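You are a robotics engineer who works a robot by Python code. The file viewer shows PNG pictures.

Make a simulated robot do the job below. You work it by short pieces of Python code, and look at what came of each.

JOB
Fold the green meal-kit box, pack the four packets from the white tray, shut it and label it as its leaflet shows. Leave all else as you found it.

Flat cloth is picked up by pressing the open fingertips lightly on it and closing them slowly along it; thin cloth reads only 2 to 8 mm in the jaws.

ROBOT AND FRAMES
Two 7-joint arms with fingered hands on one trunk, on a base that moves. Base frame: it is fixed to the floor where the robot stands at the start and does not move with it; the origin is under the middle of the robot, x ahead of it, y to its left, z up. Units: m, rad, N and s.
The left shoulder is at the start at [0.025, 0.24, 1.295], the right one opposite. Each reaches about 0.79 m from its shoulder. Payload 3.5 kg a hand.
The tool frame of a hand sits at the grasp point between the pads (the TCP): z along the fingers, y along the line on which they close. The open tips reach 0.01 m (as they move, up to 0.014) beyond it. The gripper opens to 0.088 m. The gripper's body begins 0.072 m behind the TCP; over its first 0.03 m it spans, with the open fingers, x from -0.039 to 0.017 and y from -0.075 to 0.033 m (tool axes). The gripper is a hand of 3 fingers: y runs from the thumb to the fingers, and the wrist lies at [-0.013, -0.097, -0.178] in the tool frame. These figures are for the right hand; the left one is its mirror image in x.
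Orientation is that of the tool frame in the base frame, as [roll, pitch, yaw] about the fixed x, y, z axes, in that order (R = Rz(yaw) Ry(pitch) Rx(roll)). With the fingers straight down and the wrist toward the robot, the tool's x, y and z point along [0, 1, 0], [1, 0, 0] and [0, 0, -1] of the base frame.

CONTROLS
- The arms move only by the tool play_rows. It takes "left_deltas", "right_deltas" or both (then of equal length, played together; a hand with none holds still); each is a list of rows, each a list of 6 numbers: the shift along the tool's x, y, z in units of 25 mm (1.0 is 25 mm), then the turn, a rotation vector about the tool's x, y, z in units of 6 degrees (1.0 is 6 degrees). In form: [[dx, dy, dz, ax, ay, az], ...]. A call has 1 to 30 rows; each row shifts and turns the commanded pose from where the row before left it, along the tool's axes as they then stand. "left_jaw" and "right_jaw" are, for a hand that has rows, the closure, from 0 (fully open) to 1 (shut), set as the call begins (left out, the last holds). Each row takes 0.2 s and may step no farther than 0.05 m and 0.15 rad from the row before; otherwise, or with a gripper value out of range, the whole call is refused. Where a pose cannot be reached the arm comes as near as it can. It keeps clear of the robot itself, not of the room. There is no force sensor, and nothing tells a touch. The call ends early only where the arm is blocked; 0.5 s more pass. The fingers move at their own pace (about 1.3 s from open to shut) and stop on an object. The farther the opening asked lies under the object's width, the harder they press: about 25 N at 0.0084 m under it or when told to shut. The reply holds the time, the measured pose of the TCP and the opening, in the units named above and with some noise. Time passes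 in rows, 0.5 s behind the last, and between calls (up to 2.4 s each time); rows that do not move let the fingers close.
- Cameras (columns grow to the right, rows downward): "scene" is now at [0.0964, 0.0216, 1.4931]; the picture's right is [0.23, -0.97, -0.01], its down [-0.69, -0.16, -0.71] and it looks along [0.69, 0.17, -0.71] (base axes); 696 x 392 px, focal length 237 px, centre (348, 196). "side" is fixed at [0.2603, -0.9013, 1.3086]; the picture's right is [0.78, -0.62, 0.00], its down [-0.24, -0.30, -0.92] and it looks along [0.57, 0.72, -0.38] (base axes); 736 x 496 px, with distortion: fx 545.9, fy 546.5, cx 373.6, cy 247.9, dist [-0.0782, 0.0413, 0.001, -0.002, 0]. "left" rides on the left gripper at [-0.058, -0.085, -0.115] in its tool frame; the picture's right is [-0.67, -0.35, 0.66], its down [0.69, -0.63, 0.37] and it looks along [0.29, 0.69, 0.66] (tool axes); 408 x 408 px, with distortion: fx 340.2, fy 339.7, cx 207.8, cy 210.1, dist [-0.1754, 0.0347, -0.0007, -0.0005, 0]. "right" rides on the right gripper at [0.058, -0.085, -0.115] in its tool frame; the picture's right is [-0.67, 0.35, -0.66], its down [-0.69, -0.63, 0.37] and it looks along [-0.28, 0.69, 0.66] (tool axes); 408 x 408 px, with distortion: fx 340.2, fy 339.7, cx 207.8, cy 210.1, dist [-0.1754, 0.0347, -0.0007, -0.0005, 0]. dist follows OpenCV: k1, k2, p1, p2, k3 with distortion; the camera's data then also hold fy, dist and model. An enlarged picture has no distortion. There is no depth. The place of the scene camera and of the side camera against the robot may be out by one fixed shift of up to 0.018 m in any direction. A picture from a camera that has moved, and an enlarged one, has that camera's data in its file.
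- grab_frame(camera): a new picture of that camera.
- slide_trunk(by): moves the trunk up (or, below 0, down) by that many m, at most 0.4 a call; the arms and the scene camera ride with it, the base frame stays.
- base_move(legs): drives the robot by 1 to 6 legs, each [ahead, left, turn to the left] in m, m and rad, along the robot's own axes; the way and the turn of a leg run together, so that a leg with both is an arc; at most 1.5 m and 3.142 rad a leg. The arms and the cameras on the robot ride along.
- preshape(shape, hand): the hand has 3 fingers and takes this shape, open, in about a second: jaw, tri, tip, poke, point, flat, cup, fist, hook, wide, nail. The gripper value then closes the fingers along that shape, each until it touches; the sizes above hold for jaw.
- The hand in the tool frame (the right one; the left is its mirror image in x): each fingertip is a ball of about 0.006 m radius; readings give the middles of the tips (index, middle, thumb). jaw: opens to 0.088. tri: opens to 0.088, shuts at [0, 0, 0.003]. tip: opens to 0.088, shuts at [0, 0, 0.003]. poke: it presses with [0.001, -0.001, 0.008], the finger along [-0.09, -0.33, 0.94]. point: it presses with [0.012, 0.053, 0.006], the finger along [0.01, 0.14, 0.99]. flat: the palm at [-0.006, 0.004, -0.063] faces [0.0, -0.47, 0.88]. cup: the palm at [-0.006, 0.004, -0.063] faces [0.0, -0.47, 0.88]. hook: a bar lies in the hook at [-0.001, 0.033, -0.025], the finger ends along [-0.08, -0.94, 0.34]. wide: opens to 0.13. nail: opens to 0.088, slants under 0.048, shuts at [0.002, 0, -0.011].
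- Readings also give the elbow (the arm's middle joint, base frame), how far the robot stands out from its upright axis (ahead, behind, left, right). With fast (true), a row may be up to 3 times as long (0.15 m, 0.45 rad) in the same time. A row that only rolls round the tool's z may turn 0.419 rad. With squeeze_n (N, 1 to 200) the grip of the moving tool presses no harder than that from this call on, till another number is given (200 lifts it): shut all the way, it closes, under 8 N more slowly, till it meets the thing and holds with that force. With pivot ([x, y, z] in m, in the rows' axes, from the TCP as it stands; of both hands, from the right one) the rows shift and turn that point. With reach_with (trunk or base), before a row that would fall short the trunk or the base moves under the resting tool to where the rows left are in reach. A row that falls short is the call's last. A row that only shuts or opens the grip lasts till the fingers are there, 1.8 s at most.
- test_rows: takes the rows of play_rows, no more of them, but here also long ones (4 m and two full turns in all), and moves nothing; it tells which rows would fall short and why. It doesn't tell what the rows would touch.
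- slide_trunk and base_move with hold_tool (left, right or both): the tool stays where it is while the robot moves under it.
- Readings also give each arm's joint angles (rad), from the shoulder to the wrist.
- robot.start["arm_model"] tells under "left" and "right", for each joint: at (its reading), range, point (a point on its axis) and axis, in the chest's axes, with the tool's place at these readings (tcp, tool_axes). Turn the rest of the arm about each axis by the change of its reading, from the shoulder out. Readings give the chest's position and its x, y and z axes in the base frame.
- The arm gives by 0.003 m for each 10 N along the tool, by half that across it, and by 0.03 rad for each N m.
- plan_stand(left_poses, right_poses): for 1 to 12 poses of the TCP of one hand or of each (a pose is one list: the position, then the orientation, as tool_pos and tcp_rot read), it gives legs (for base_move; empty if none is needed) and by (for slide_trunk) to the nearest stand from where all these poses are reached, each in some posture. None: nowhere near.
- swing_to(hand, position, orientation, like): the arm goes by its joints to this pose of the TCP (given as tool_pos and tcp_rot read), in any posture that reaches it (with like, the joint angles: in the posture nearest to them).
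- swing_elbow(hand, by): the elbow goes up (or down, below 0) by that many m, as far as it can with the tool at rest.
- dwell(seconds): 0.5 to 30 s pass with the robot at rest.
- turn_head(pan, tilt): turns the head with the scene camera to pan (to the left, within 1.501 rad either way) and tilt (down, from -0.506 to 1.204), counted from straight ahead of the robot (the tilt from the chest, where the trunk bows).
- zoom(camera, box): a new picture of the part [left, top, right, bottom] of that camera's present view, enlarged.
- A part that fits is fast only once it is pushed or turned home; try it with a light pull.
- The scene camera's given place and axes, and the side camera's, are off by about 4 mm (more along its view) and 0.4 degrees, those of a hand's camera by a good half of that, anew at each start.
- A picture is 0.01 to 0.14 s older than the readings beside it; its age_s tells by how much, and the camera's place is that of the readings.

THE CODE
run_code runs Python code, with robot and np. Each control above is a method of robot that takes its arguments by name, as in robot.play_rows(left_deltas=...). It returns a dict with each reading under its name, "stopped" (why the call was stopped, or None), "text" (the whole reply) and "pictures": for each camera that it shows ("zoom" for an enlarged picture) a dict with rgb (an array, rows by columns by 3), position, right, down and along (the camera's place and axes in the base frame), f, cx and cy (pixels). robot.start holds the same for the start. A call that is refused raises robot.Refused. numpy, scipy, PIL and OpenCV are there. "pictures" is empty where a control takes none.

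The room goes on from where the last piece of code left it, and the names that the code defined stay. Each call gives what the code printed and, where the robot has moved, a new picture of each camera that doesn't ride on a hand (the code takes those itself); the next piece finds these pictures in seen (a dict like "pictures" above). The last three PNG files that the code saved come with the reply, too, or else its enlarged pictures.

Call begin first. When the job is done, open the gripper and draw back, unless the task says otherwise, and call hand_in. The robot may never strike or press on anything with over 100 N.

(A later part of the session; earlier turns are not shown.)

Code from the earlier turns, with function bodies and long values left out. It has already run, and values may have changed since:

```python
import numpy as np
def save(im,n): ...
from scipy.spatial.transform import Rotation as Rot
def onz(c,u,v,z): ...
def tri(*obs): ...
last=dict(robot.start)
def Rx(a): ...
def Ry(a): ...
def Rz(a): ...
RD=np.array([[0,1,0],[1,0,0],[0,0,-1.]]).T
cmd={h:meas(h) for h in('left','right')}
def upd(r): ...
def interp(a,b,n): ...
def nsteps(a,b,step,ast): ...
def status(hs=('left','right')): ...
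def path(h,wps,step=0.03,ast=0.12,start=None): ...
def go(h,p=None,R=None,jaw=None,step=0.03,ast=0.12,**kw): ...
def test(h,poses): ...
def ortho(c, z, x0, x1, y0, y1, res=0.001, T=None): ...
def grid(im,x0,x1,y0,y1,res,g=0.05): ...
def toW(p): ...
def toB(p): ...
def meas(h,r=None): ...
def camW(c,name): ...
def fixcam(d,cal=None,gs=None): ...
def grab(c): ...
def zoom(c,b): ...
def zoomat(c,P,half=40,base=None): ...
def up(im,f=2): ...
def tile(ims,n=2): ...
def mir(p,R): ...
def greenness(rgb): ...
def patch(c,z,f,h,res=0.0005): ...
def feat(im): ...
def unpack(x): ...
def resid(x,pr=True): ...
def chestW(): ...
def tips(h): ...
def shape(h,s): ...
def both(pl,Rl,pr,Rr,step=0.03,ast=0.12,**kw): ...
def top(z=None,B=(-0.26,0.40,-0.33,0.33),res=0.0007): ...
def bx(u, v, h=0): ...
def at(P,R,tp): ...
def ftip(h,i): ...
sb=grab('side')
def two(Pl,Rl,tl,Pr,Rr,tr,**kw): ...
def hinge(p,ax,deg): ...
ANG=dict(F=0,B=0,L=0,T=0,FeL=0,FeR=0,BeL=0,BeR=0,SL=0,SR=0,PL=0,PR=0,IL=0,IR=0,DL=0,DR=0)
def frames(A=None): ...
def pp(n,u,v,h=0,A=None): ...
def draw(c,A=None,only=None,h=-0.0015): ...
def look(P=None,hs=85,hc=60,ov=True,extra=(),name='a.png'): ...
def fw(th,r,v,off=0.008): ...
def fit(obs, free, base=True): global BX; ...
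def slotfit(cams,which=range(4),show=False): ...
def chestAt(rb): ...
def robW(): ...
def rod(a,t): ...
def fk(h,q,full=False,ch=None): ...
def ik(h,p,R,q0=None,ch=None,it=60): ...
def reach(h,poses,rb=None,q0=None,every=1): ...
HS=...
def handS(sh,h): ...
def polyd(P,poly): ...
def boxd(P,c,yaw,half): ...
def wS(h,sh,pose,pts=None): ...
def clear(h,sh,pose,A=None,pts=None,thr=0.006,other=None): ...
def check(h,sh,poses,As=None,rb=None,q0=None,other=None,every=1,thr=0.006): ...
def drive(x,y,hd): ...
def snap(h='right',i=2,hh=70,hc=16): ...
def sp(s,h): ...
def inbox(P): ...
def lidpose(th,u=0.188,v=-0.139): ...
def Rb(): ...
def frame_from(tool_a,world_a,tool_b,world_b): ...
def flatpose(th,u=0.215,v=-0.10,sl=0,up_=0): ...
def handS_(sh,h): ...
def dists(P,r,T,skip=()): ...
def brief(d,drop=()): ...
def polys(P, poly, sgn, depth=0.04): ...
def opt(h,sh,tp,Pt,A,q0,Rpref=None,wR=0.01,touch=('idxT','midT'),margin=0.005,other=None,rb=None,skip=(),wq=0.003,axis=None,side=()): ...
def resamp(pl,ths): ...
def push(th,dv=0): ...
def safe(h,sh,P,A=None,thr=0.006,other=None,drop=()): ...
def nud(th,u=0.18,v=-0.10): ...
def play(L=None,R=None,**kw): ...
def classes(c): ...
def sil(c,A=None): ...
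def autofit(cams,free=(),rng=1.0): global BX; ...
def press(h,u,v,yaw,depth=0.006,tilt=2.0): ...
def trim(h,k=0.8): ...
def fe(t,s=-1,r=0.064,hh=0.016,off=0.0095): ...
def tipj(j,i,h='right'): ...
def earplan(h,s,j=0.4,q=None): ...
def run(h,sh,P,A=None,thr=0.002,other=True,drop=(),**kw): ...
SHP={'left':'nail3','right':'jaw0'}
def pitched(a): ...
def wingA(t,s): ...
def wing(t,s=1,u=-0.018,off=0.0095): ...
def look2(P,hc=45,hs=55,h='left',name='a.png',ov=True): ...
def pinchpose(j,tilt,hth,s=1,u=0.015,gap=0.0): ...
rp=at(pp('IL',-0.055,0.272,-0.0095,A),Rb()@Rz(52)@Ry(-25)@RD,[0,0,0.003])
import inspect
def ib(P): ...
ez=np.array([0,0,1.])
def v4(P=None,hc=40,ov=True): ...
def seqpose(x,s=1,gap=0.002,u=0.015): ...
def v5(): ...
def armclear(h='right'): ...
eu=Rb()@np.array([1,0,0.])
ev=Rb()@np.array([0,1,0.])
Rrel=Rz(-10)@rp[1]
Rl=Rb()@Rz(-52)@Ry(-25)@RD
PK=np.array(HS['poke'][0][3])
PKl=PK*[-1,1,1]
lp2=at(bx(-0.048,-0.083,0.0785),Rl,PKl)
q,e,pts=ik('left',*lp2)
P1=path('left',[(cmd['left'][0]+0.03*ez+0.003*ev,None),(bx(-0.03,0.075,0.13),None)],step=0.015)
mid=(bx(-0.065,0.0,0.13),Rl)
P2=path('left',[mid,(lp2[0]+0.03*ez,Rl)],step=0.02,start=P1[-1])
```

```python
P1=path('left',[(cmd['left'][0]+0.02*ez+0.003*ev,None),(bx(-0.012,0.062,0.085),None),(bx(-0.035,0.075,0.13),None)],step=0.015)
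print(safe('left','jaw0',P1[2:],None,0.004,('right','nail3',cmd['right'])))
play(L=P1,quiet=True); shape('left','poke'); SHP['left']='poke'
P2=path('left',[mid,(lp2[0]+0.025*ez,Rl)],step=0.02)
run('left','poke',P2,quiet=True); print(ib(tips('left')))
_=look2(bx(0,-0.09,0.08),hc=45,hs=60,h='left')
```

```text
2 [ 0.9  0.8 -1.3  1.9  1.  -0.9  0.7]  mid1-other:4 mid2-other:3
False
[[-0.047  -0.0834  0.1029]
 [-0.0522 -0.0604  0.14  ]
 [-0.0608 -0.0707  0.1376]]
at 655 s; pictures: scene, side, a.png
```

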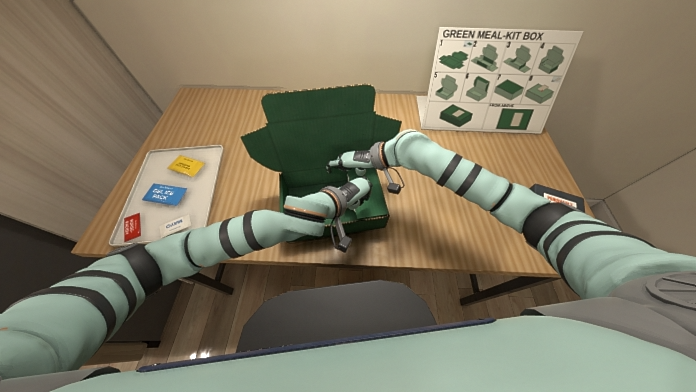

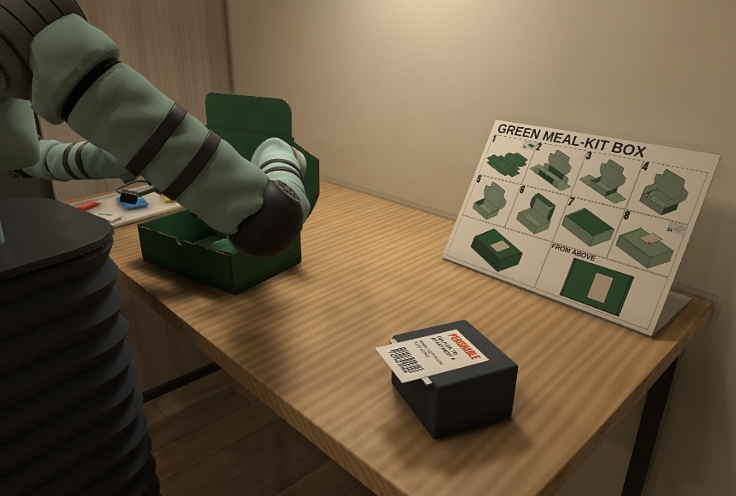

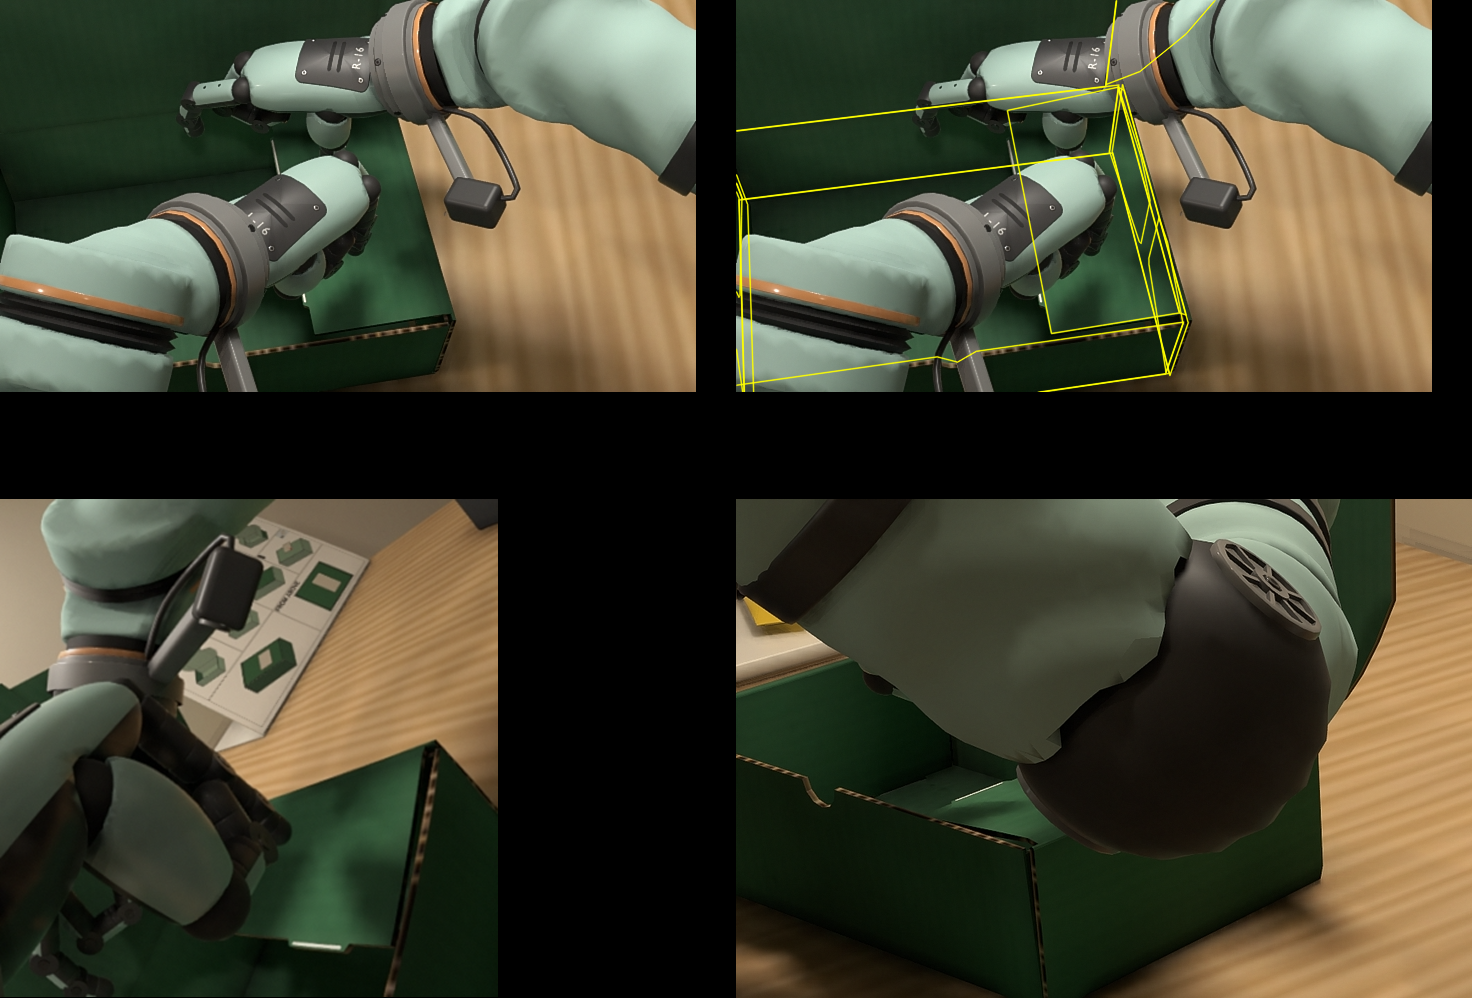

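```python
go('left',lp2[0]+0.001*ez+0.003*ev,step=0.006,quiet=True); print(ib(tips('left'))[0])
go('right',cmd['right'][0]+0.012*ez-0.002*ev,step=0.004,quiet=True); print(ib(tips('right')))
_=look2(bx(0,-0.09,0.08),hc=45,hs=60,h='left')
```

```text
[-0.0471 -0.0806  0.0789]
[[ 0.0484 -0.0047  0.1149]
 [ 0.0359 -0.0535  0.1355]
 [ 0.0223 -0.0695  0.0886]]
at 658 s; pictures: scene, side, a.png
```

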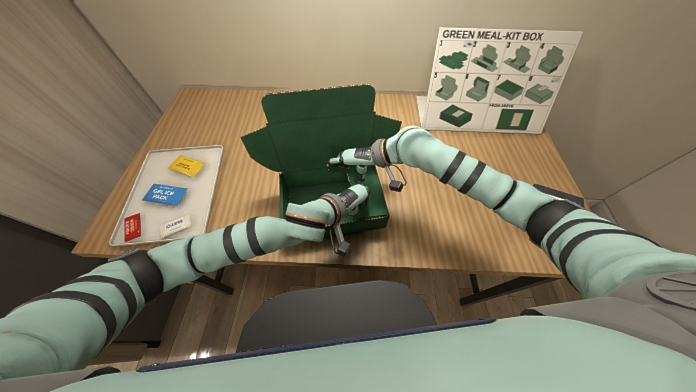

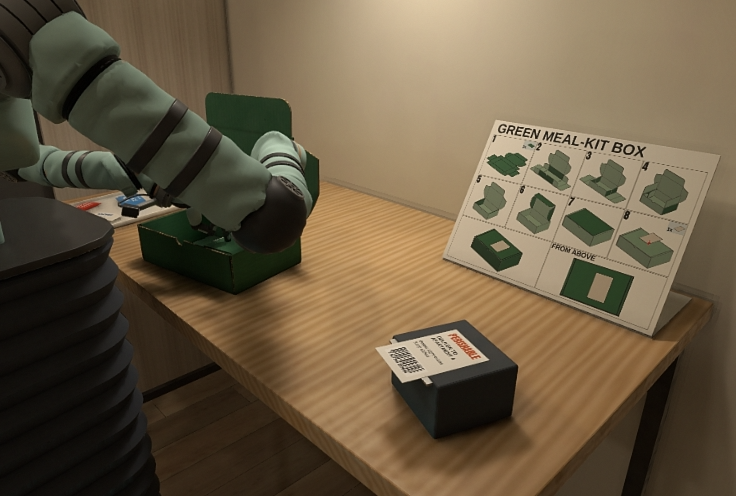

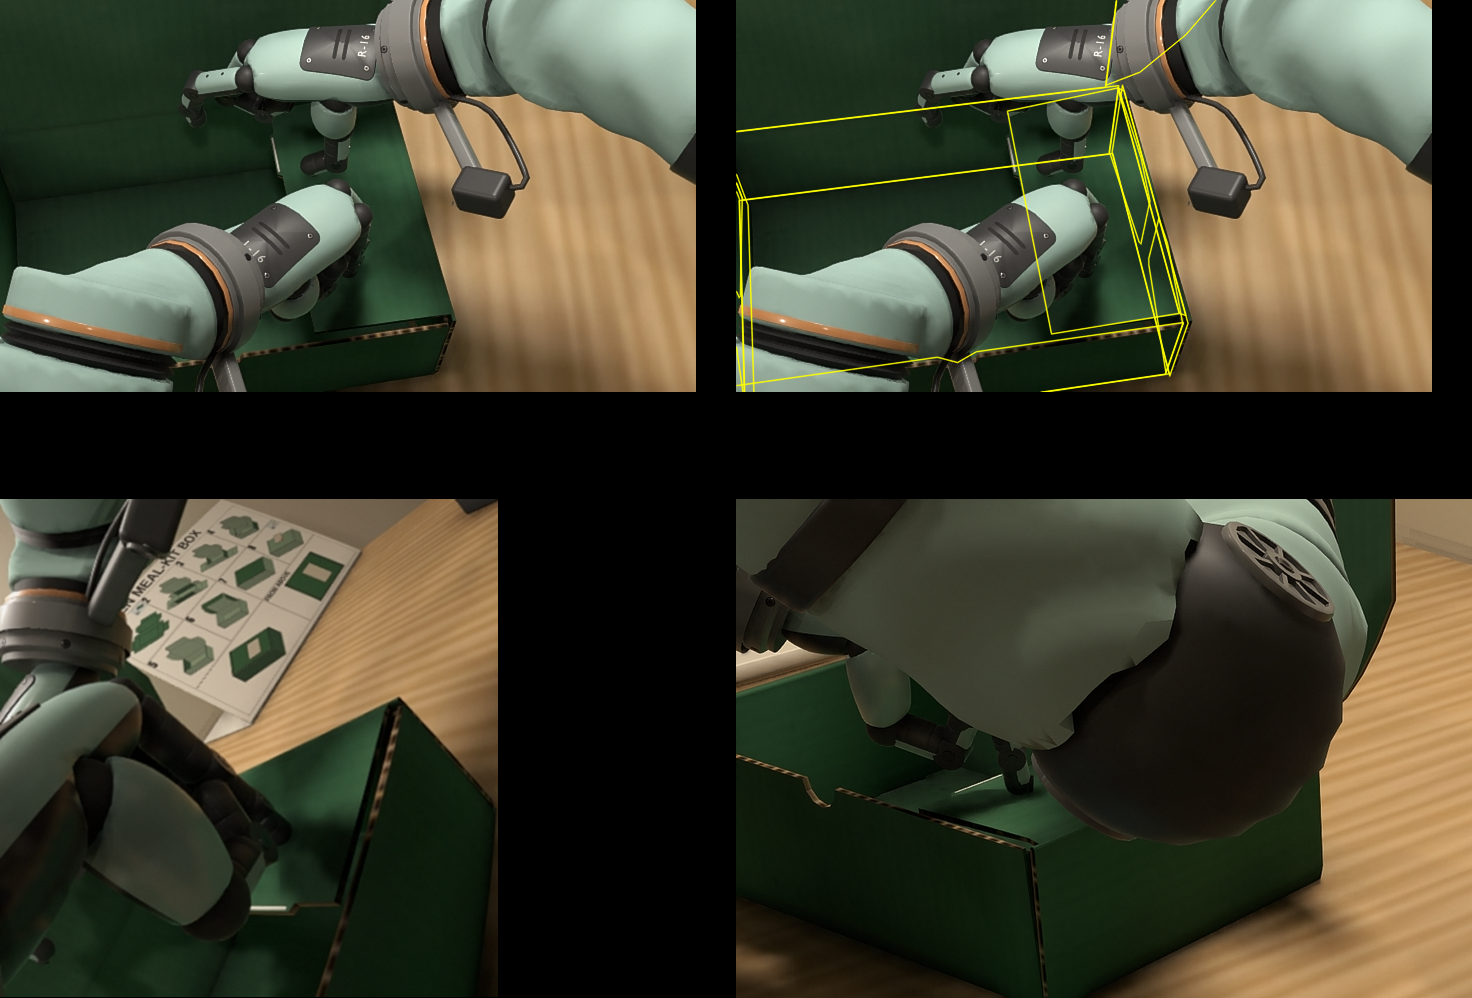

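```python
ANG.update(SR=89)
ps=pinchpose(0.22,24,0.052,s=-1,gap=0.009)
hi=(ps[0]+0.05*ez,ps[1])
P=path('right',[(cmd['right'][0]+0.02*ez,None),hi],step=0.02)
run('right','nail3',P,quiet=True,drop=('thb',))
shape('right','jaw'); go('right',jaw=0.22,quiet=True); upd(robot.dwell(seconds=0.8))
SHP['right']=0.22
print(ib(tips('right'))); status(('right',))
P=path('right',[(ps[0]+0.025*ez-0.002*ev,None),(ps[0]+0.002*ez-0.001*ev,None),(ps[0]-0.005*ez,None)],step=0.007)
run('right',0.22,P,quiet=True,drop=('-IR','-PR','-SR'))
print(ib(tips('right')))
_=look2(bx(0,-0.09,0.08),hc=45,hs=60,h='right')
```

```text
[[ 0.0159 -0.0778  0.1328]
 [ 0.03   -0.0787  0.1329]
 [ 0.0152 -0.1515  0.1   ]]
right p [0.0241 0.031  0.9812] err mm [ 0.2 -1.1 -0.1] rot err deg [0.3 0.  0. ] w 0.0711 q [0.539, 0.787, -0.618, 1.587, 2.227, -1.208, -0.878]
[[ 0.0163 -0.0762  0.0784]
 [ 0.0308 -0.077   0.0795]
 [ 0.0156 -0.1498  0.0454]]
at 665 s; pictures: scene, side, a.png
```

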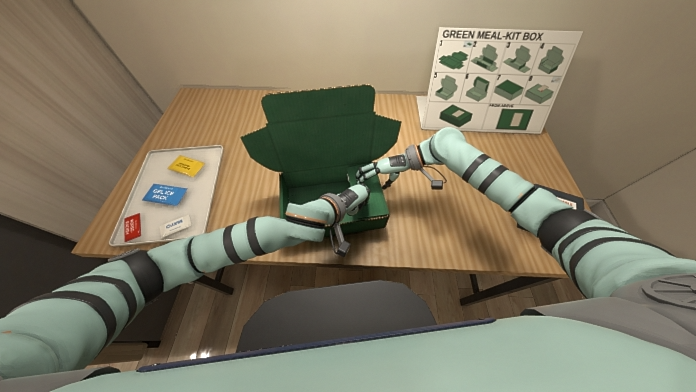

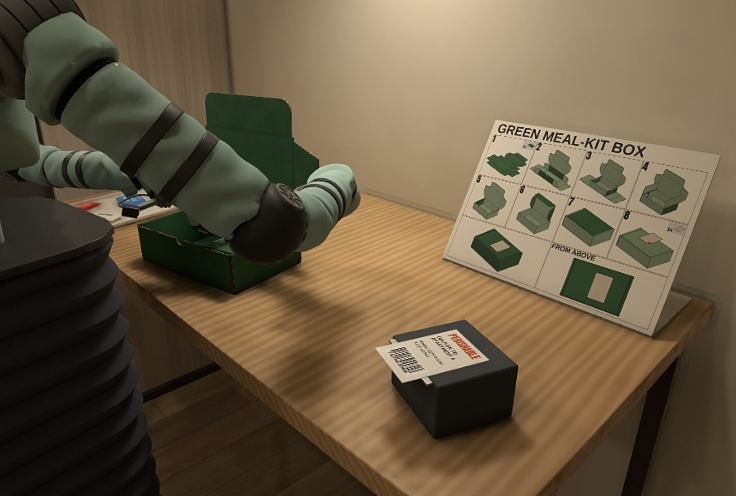

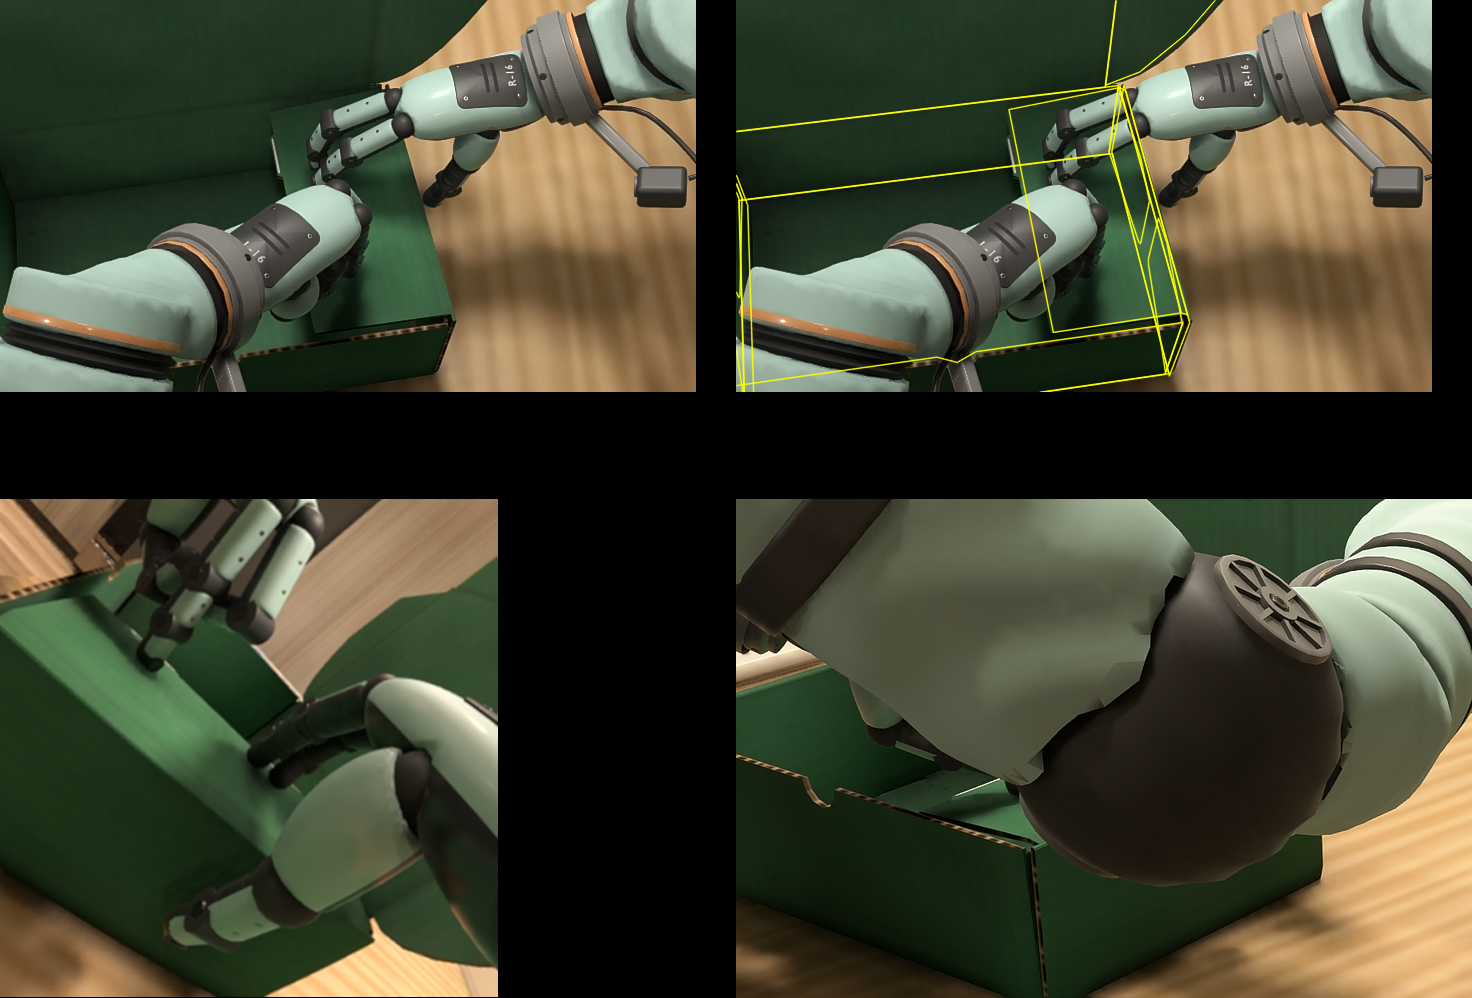

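```python
p0,R0=cmd['left']
go('left',p0+0.015*ez,step=0.005,quiet=True)
P=path('left',[(p0+0.03*ez+0.02*ev,None),(p0+0.035*ez+0.11*ev+0.01*eu,None)],step=0.02)
run('left','poke',P,quiet=True); shape('left','jaw'); SHP['left']='jaw0'
go('right',*pinchpose(0.22,22,0.047,s=-1,gap=0.005),step=0.004,ast=0.03,quiet=True)
jl=0.22
SEQ=np.array([(0.22,22,0.047),(0.24,15,0.047),(0.31,8,0.045),(0.5,3,0.038),(0.68,0,0.028),(0.88,0,0.02)])
for x in [0.5,1.0,1.5,2.0,2.33,2.66,3.0,3.33,3.66,4.0]:
    j,ps=seqpose(x,s=-1,gap=0.004)
    jj=None
    if j-jl>=0.04: jj=j; jl=j
    else: ps=pinchpose(jl,*[np.interp(x,np.arange(len(SEQ)),SEQ[:,k]) for k in (1,2)],s=-1,gap=0.004)
    go('right',*ps,step=0.006,ast=0.04,jaw=jj,quiet=True,squeeze_n=200)
    print(x,round(jl,2),last['right_width'],ib(tips('right')).tolist())
status(('right',))
ANG.update(SR=90,PR=78,IR=78)
_=v4(bx(0,-0.1,0.05))
```

```text
0.5 0.22 0.0701 [[0.0174, -0.0676, 0.0716], [0.0326, -0.0688, 0.0709], [0.0163, -0.1443, 0.0446]]
1.0 0.22 0.0708 [[0.0164, -0.0664, 0.0656], [0.0315, -0.0676, 0.0649], [0.015, -0.1445, 0.0433]]
1.5 0.28 0.0686 [[0.0158, -0.0713, 0.059], [0.0301, -0.0722, 0.0601], [0.0143, -0.1423, 0.0441]]
2.0 0.28 0.0649 [[0.0165, -0.0721, 0.0536], [0.0304, -0.0733, 0.0547], [0.0155, -0.1413, 0.0437]]
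2.33 0.37 0.0623 [[0.0164, -0.0748, 0.0467], [0.0303, -0.0753, 0.0485], [0.015, -0.1422, 0.039]]
2.66 0.44 0.0512 [[0.0166, -0.083, 0.0448], [0.0304, -0.0815, 0.0462], [0.0155, -0.1443, 0.041]]
3.0 0.5 0.0413 [[0.0145, -0.0892, 0.0417], [0.0279, -0.0893, 0.0422], [0.0145, -0.1424, 0.039]]
3.33 0.56 0.0376 [[0.0143, -0.0945, 0.0371], [0.028, -0.0936, 0.0368], [0.0148, -0.1427, 0.0355]]
3.66 0.62 0.0314 [[0.0144, -0.1015, 0.0332], [0.0286, -0.1009, 0.0333], [0.016, -0.1413, 0.0327]]
4.0 0.68 0.0276 [[0.0139, -0.1053, 0.0292], [0.0299, -0.1053, 0.029], [0.0169, -0.1415, 0.0293]]
right p [0.0254 0.0237 0.8933] err mm [0.8 2.3 1.4] rot err deg [0.2 0.2 0.2] w 0.0276 q [0.66, 0.731, -0.867, 1.51, 1.817, -1.208, -0.628]
at 678 s; pictures: scene, side, a.png
```

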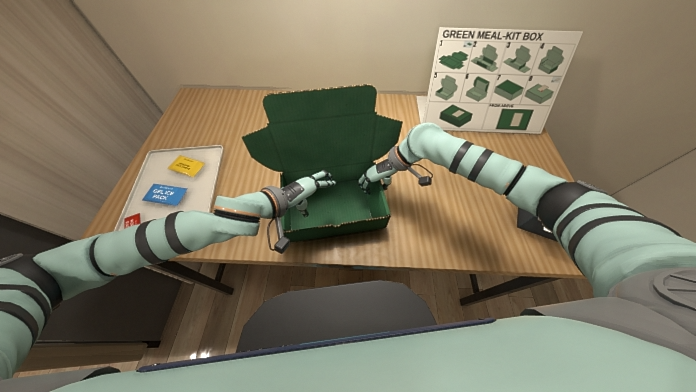

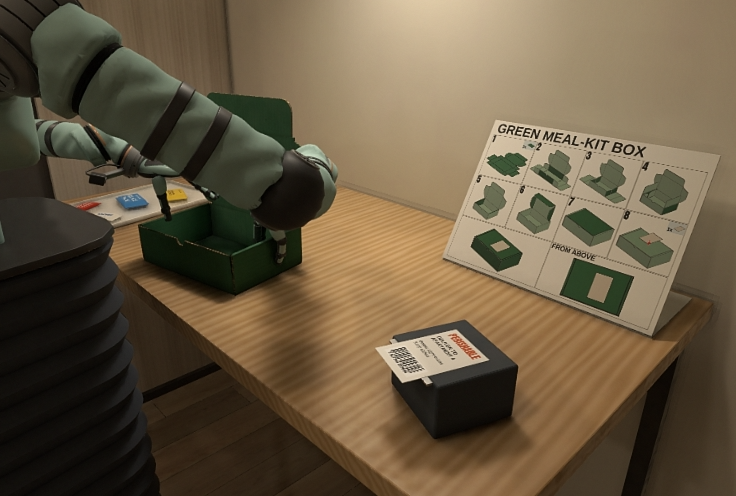

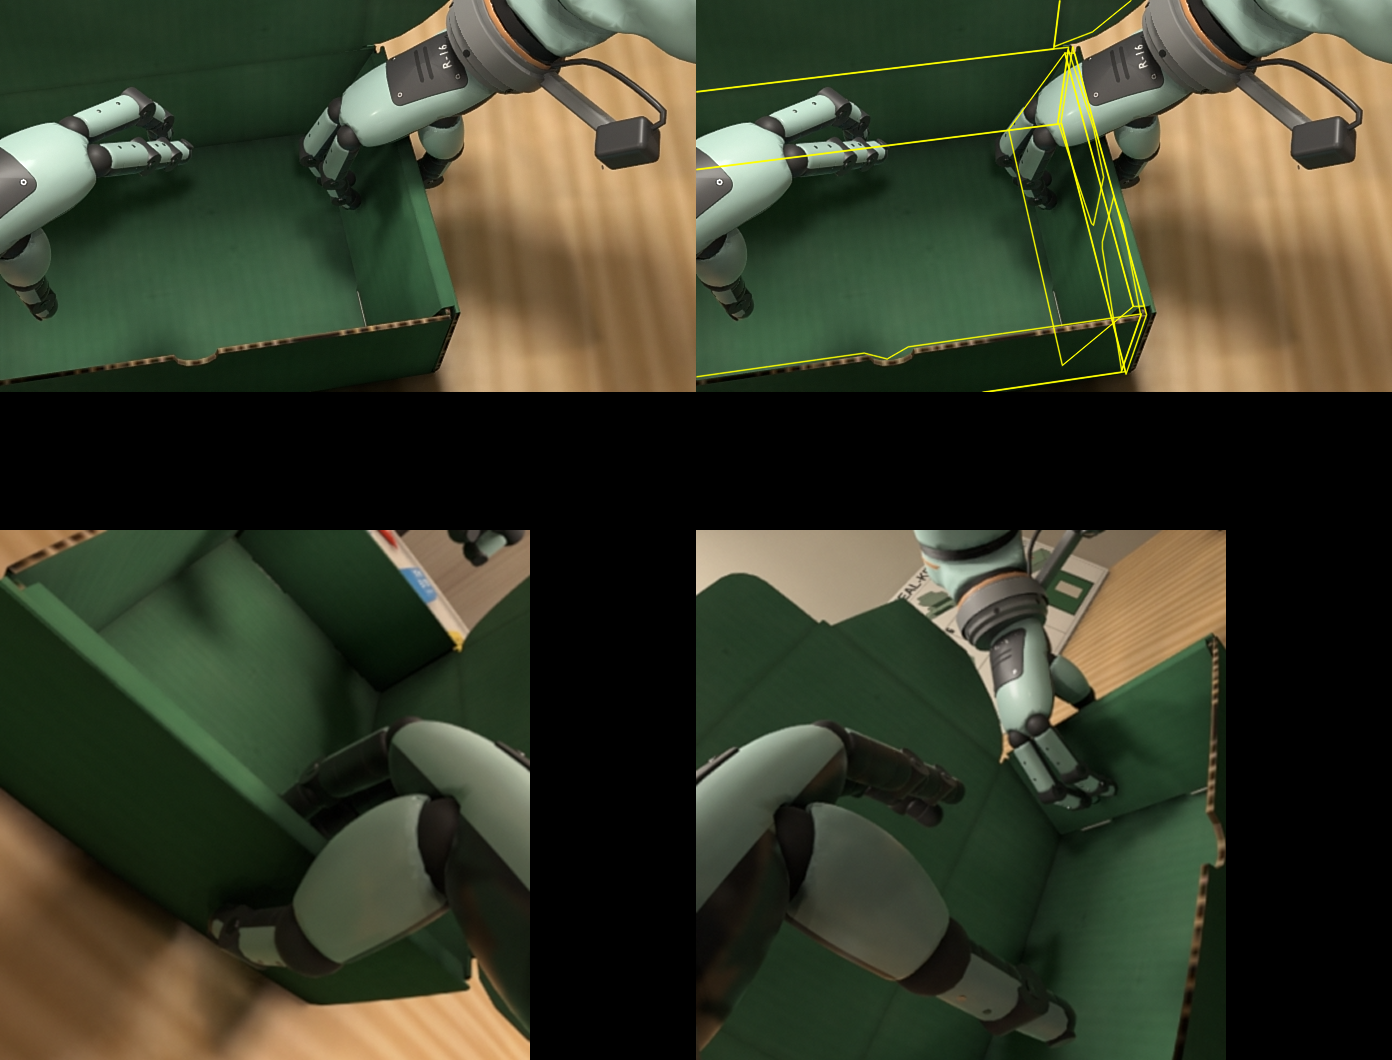

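```python
p0,R0=cmd['right']
go('right',p0+0.002*ev,jaw=0.6,quiet=True); upd(robot.dwell(seconds=0.5))
go('right',p0+0.002*ev-0.0105*ez,step=0.004,quiet=True); print(last['right_width'],ib(tips('right')).tolist())
go('right',p0-0.0105*ez-0.002*ev,jaw=0.82,quiet=True,squeeze_n=200); print(last['right_width'],ib(tips('right')).tolist())
go('right',p0-0.0105*ez-0.005*ev,jaw=1.0,quiet=True); upd(robot.dwell(seconds=1.0))
print(last['right_width'],ib(tips('right')).tolist()); status(('right',))
ANG.update(SR=90,PR=90,IR=90)
_=v4(bx(0,-0.1,0.05))
```

```text
0.034 [[0.0129, -0.1019, 0.0179], [0.0294, -0.1009, 0.0173], [0.0152, -0.1454, 0.0186]]
0.0316 [[0.0137, -0.1049, 0.0181], [0.0289, -0.1036, 0.0171], [0.0154, -0.1469, 0.0186]]
0.0173 [[0.0128, -0.1191, 0.0184], [0.0299, -0.1174, 0.0184], [0.0169, -0.1408, 0.019]]
right p [0.0274 0.0162 0.8817] err mm [ 1.9 -0.3  0.3] rot err deg [0.2 0.2 0.2] w 0.0173 q [0.641, 0.724, -0.86, 1.477, 1.82, -1.199, -0.679]
at 684 s; pictures: scene, side, a.png
```

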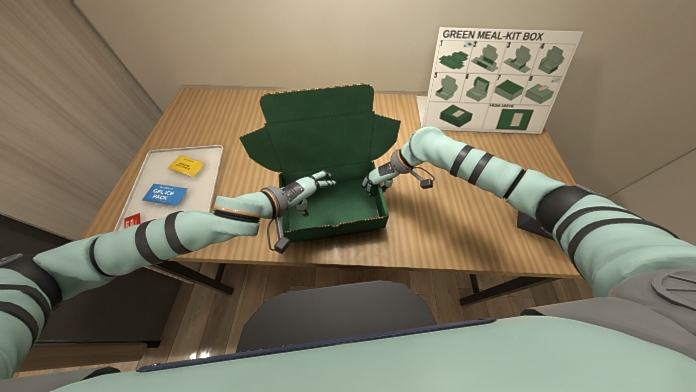

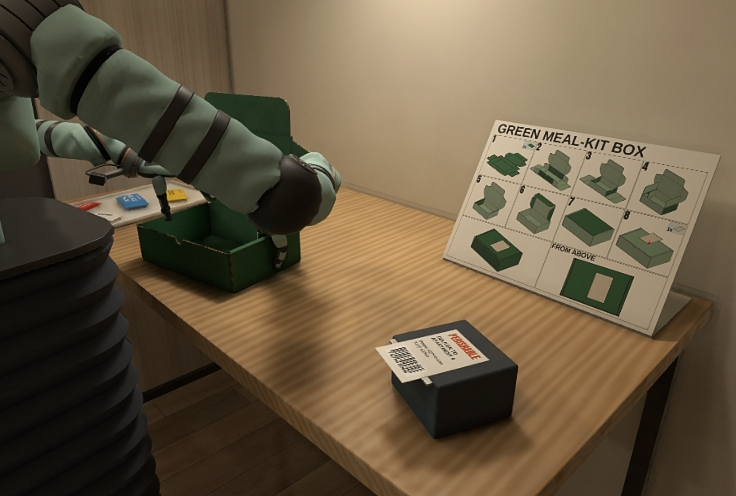

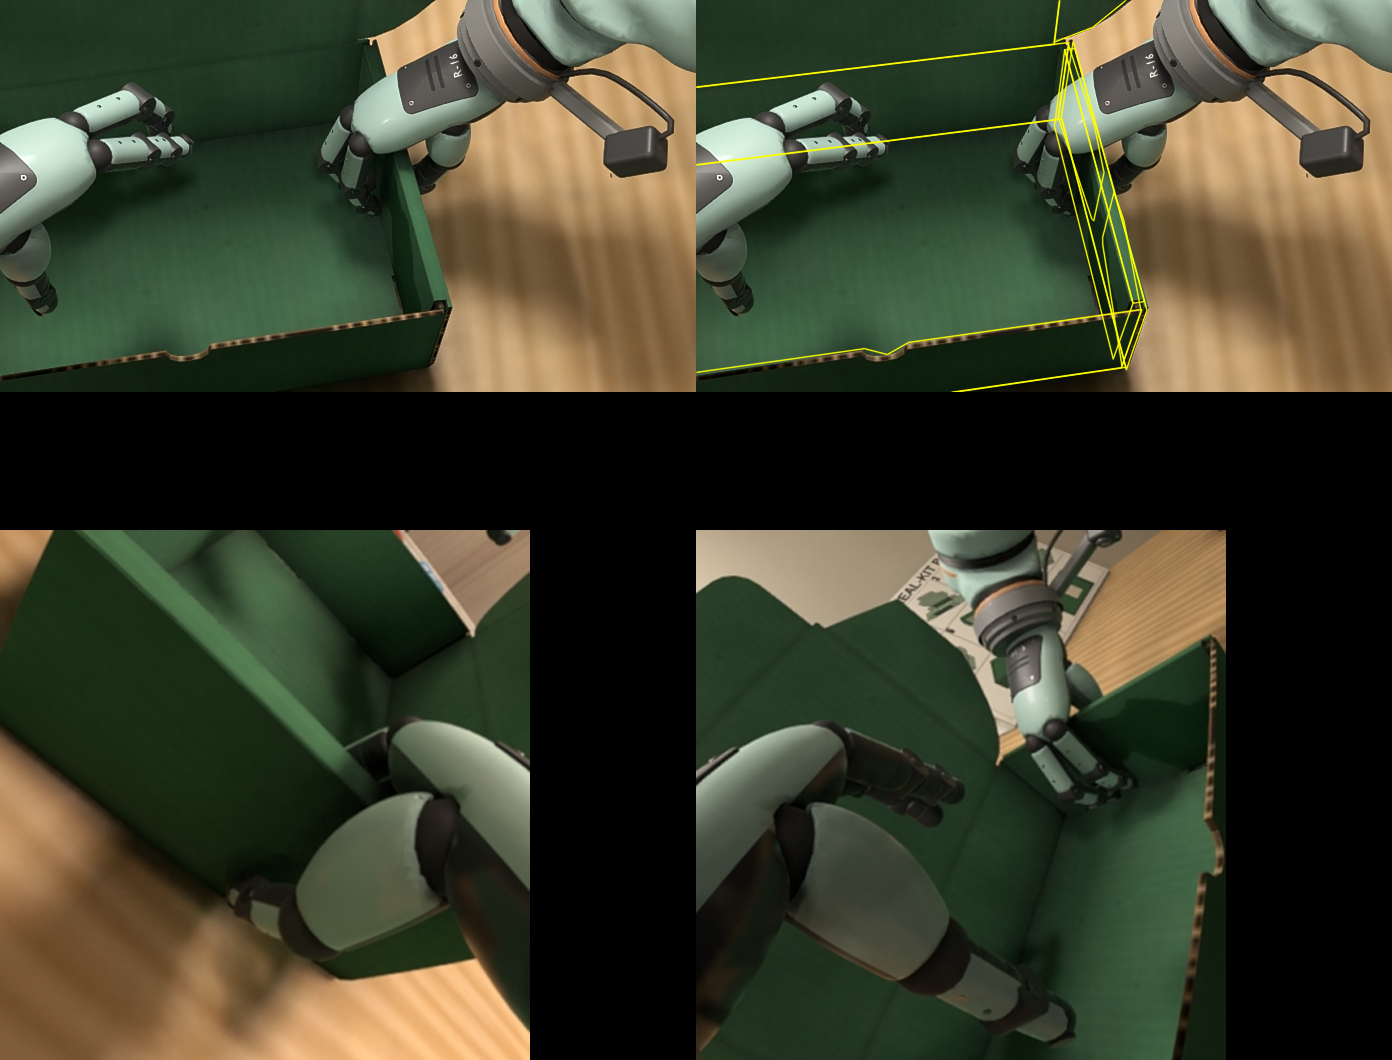

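```python
upd(robot.dwell(seconds=0.7)); print(last['right_width'],ib(tips('right')).tolist())
go('right',jaw=0.55,quiet=True); upd(robot.dwell(seconds=1.0))
go('right',cmd['right'][0]+0.11*ez,step=0.015,quiet=True)
z1=zoomat('scene',bx(0,-0.11,0.03),28); z2=zoom('left',[230,120,408,298]); z3=zoomat('scene',bx(0,0.11,0.03),28); z4=grab('right')
save(tile([z1['rgb'],z2['rgb'],z3['rgb'],z4['rgb']]),'a.png')
```

```text
0.0119 [[0.0133, -0.1214, 0.0183], [0.029, -0.1201, 0.0185], [0.0189, -0.1371, 0.0198]]
at 689 s; pictures: scene, side, a.png
```

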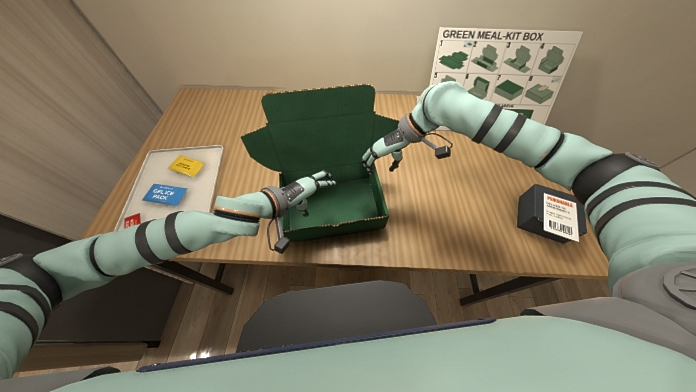

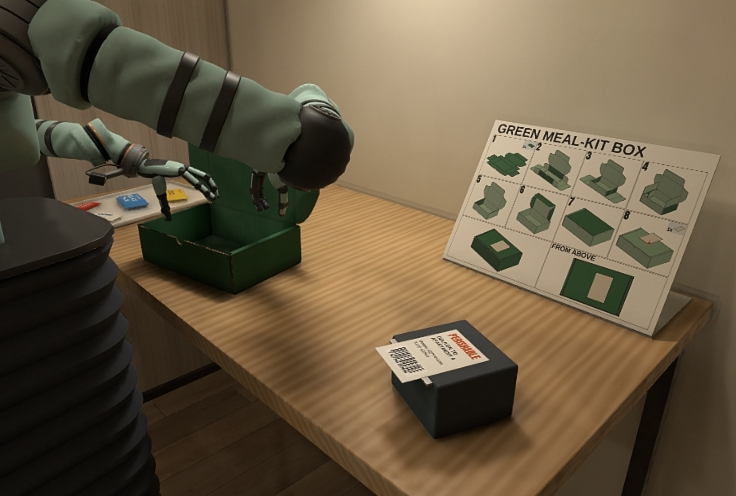

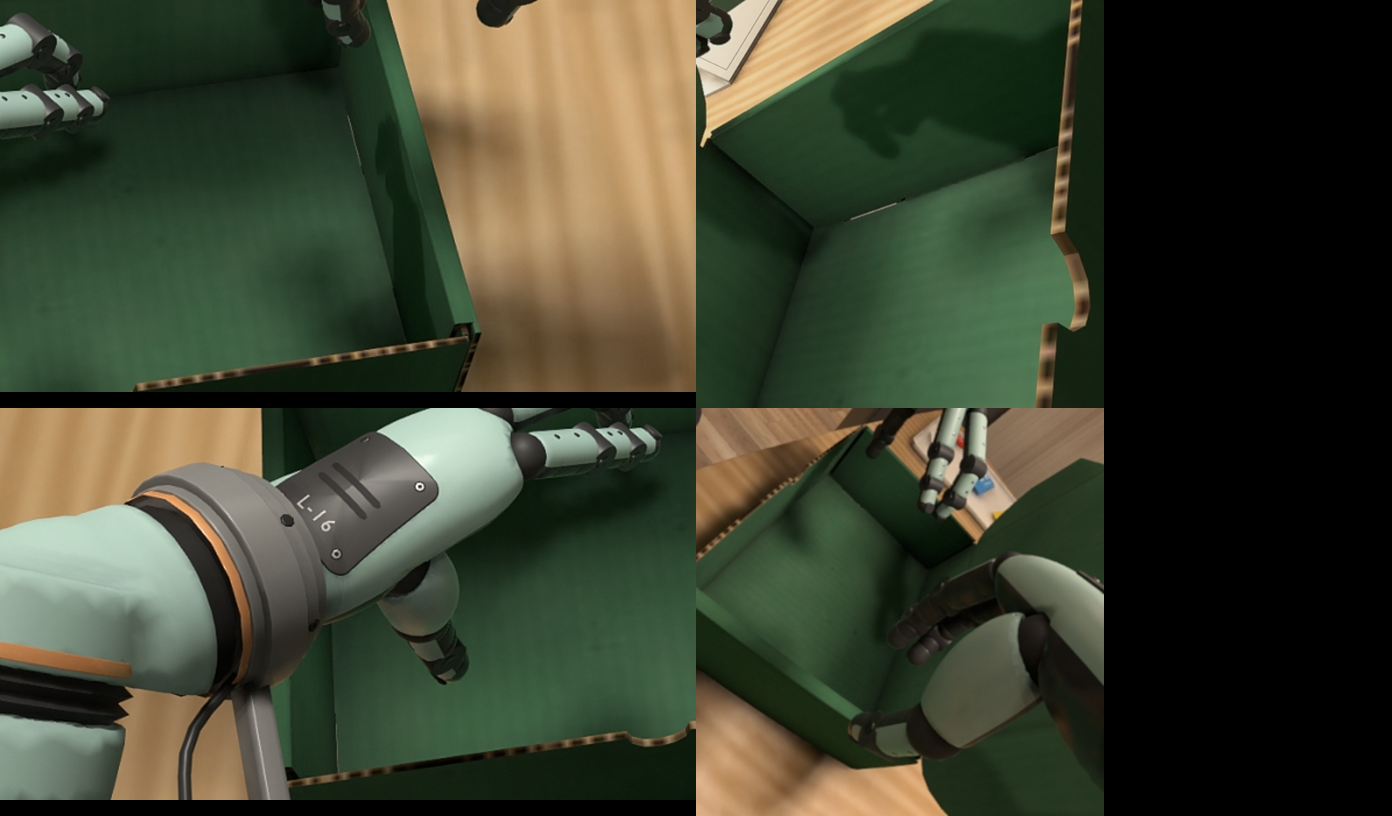

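```python
go('left',cmd['left'][0]+0.07*ez-0.02*eu,step=0.025,quiet=True)
go('right',cmd['right'][0]+0.03*ez-0.14*ev-0.03*eu,step=0.03,quiet=True,jaw=0); SHP['right']='jaw0'
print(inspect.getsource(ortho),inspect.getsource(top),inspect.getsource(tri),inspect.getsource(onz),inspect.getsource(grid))
TC=np.array([0.02,0.59,0.865])
a=zoomat('side',TC,32,sb); b=zoomat('scene',TC,55)
save(tile([a['rgb'],b['rgb']]),'a.png'); status()
```

```text
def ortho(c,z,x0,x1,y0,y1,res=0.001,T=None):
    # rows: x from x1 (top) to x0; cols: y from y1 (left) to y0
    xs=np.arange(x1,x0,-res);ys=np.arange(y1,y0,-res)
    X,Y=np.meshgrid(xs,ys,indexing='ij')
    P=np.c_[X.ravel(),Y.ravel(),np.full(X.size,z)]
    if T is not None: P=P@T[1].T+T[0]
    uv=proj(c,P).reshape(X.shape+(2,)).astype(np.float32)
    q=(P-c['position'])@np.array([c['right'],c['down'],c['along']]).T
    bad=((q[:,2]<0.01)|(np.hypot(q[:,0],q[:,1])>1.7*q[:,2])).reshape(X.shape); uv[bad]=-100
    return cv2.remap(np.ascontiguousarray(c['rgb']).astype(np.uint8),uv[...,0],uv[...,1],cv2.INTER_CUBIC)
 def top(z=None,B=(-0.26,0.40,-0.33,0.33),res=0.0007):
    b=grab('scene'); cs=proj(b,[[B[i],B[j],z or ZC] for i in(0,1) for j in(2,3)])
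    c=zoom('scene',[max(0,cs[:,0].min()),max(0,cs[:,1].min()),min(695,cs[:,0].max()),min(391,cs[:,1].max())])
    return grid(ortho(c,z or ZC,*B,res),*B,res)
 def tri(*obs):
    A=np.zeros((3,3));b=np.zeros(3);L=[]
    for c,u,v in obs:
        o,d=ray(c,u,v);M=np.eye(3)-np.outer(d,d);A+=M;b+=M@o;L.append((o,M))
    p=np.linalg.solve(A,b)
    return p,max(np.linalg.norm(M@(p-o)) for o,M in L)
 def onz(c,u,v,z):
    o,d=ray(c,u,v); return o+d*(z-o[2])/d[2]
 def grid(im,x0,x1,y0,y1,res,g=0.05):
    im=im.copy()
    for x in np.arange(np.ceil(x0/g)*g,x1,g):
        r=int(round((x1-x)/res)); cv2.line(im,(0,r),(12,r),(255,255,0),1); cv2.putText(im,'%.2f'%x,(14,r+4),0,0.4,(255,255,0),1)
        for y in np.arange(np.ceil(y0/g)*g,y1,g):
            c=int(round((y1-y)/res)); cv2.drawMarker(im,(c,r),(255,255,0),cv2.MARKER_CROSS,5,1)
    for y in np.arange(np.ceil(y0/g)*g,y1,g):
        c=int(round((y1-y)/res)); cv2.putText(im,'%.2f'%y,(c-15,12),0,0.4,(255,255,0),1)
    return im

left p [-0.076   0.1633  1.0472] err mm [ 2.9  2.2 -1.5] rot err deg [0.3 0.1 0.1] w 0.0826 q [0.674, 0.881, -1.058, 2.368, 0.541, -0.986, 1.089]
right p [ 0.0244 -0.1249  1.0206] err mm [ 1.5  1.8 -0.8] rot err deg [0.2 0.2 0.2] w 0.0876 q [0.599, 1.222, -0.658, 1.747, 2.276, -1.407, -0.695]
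at 692 s; pictures: scene, side, a.png
```

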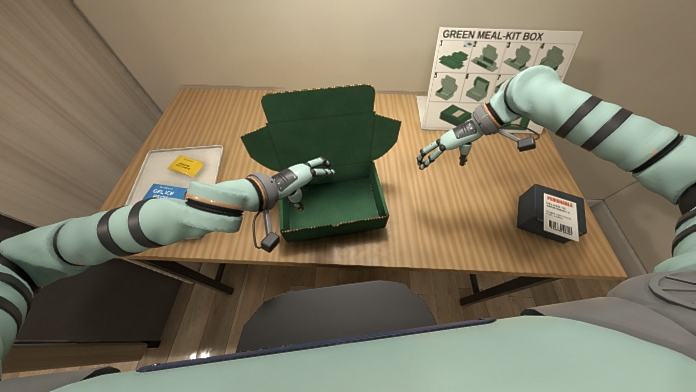

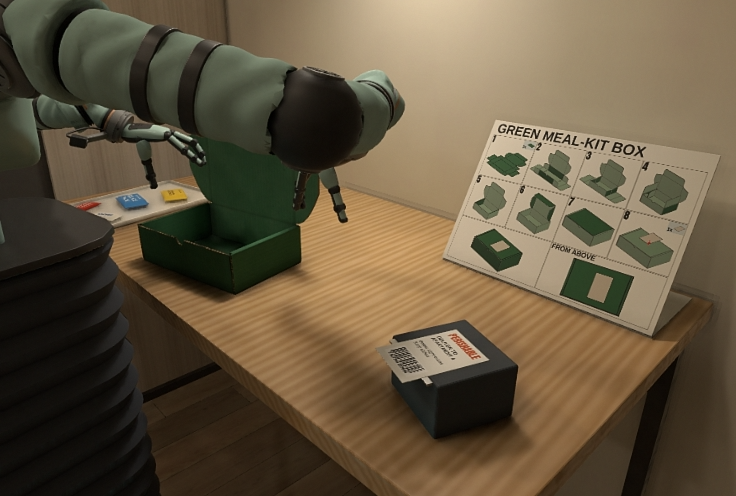

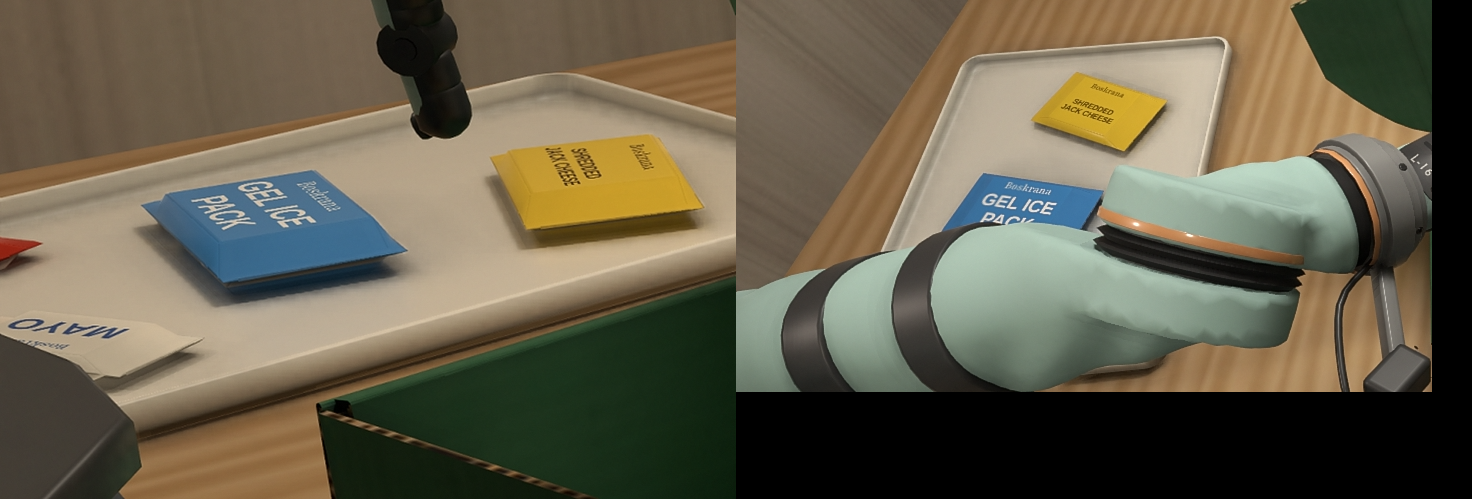

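```python
go('left',bx(-0.11,0.04,0.15),Rb()@Rz(-15)@RD,step=0.03,quiet=True)
r=upd(robot.swing_elbow(hand='left',by=-0.1)); status(('left',))
b=zoomat('scene',TC,55); a=zoomat('side',TC,34,sb)
B=(-0.16,0.22,0.44,0.78); res=0.0004
im=grid(ortho(b,0.869,*B,res),*B,res)
save(im,'a.png'); save(tile([a['rgb'],b['rgb']]),'b.png'); tb,ta=b,a
```

```text
left p [-0.1313  0.1599  1.0108] err mm [ 0.3  0.6 -0.7] rot err deg [-0.3  0.  -0.1] w 0.0827 q [0.232, 0.126, -0.803, 2.356, 0.749, -2.4, 1.51]
at 694 s; pictures: scene, side, a.png, b.png
```

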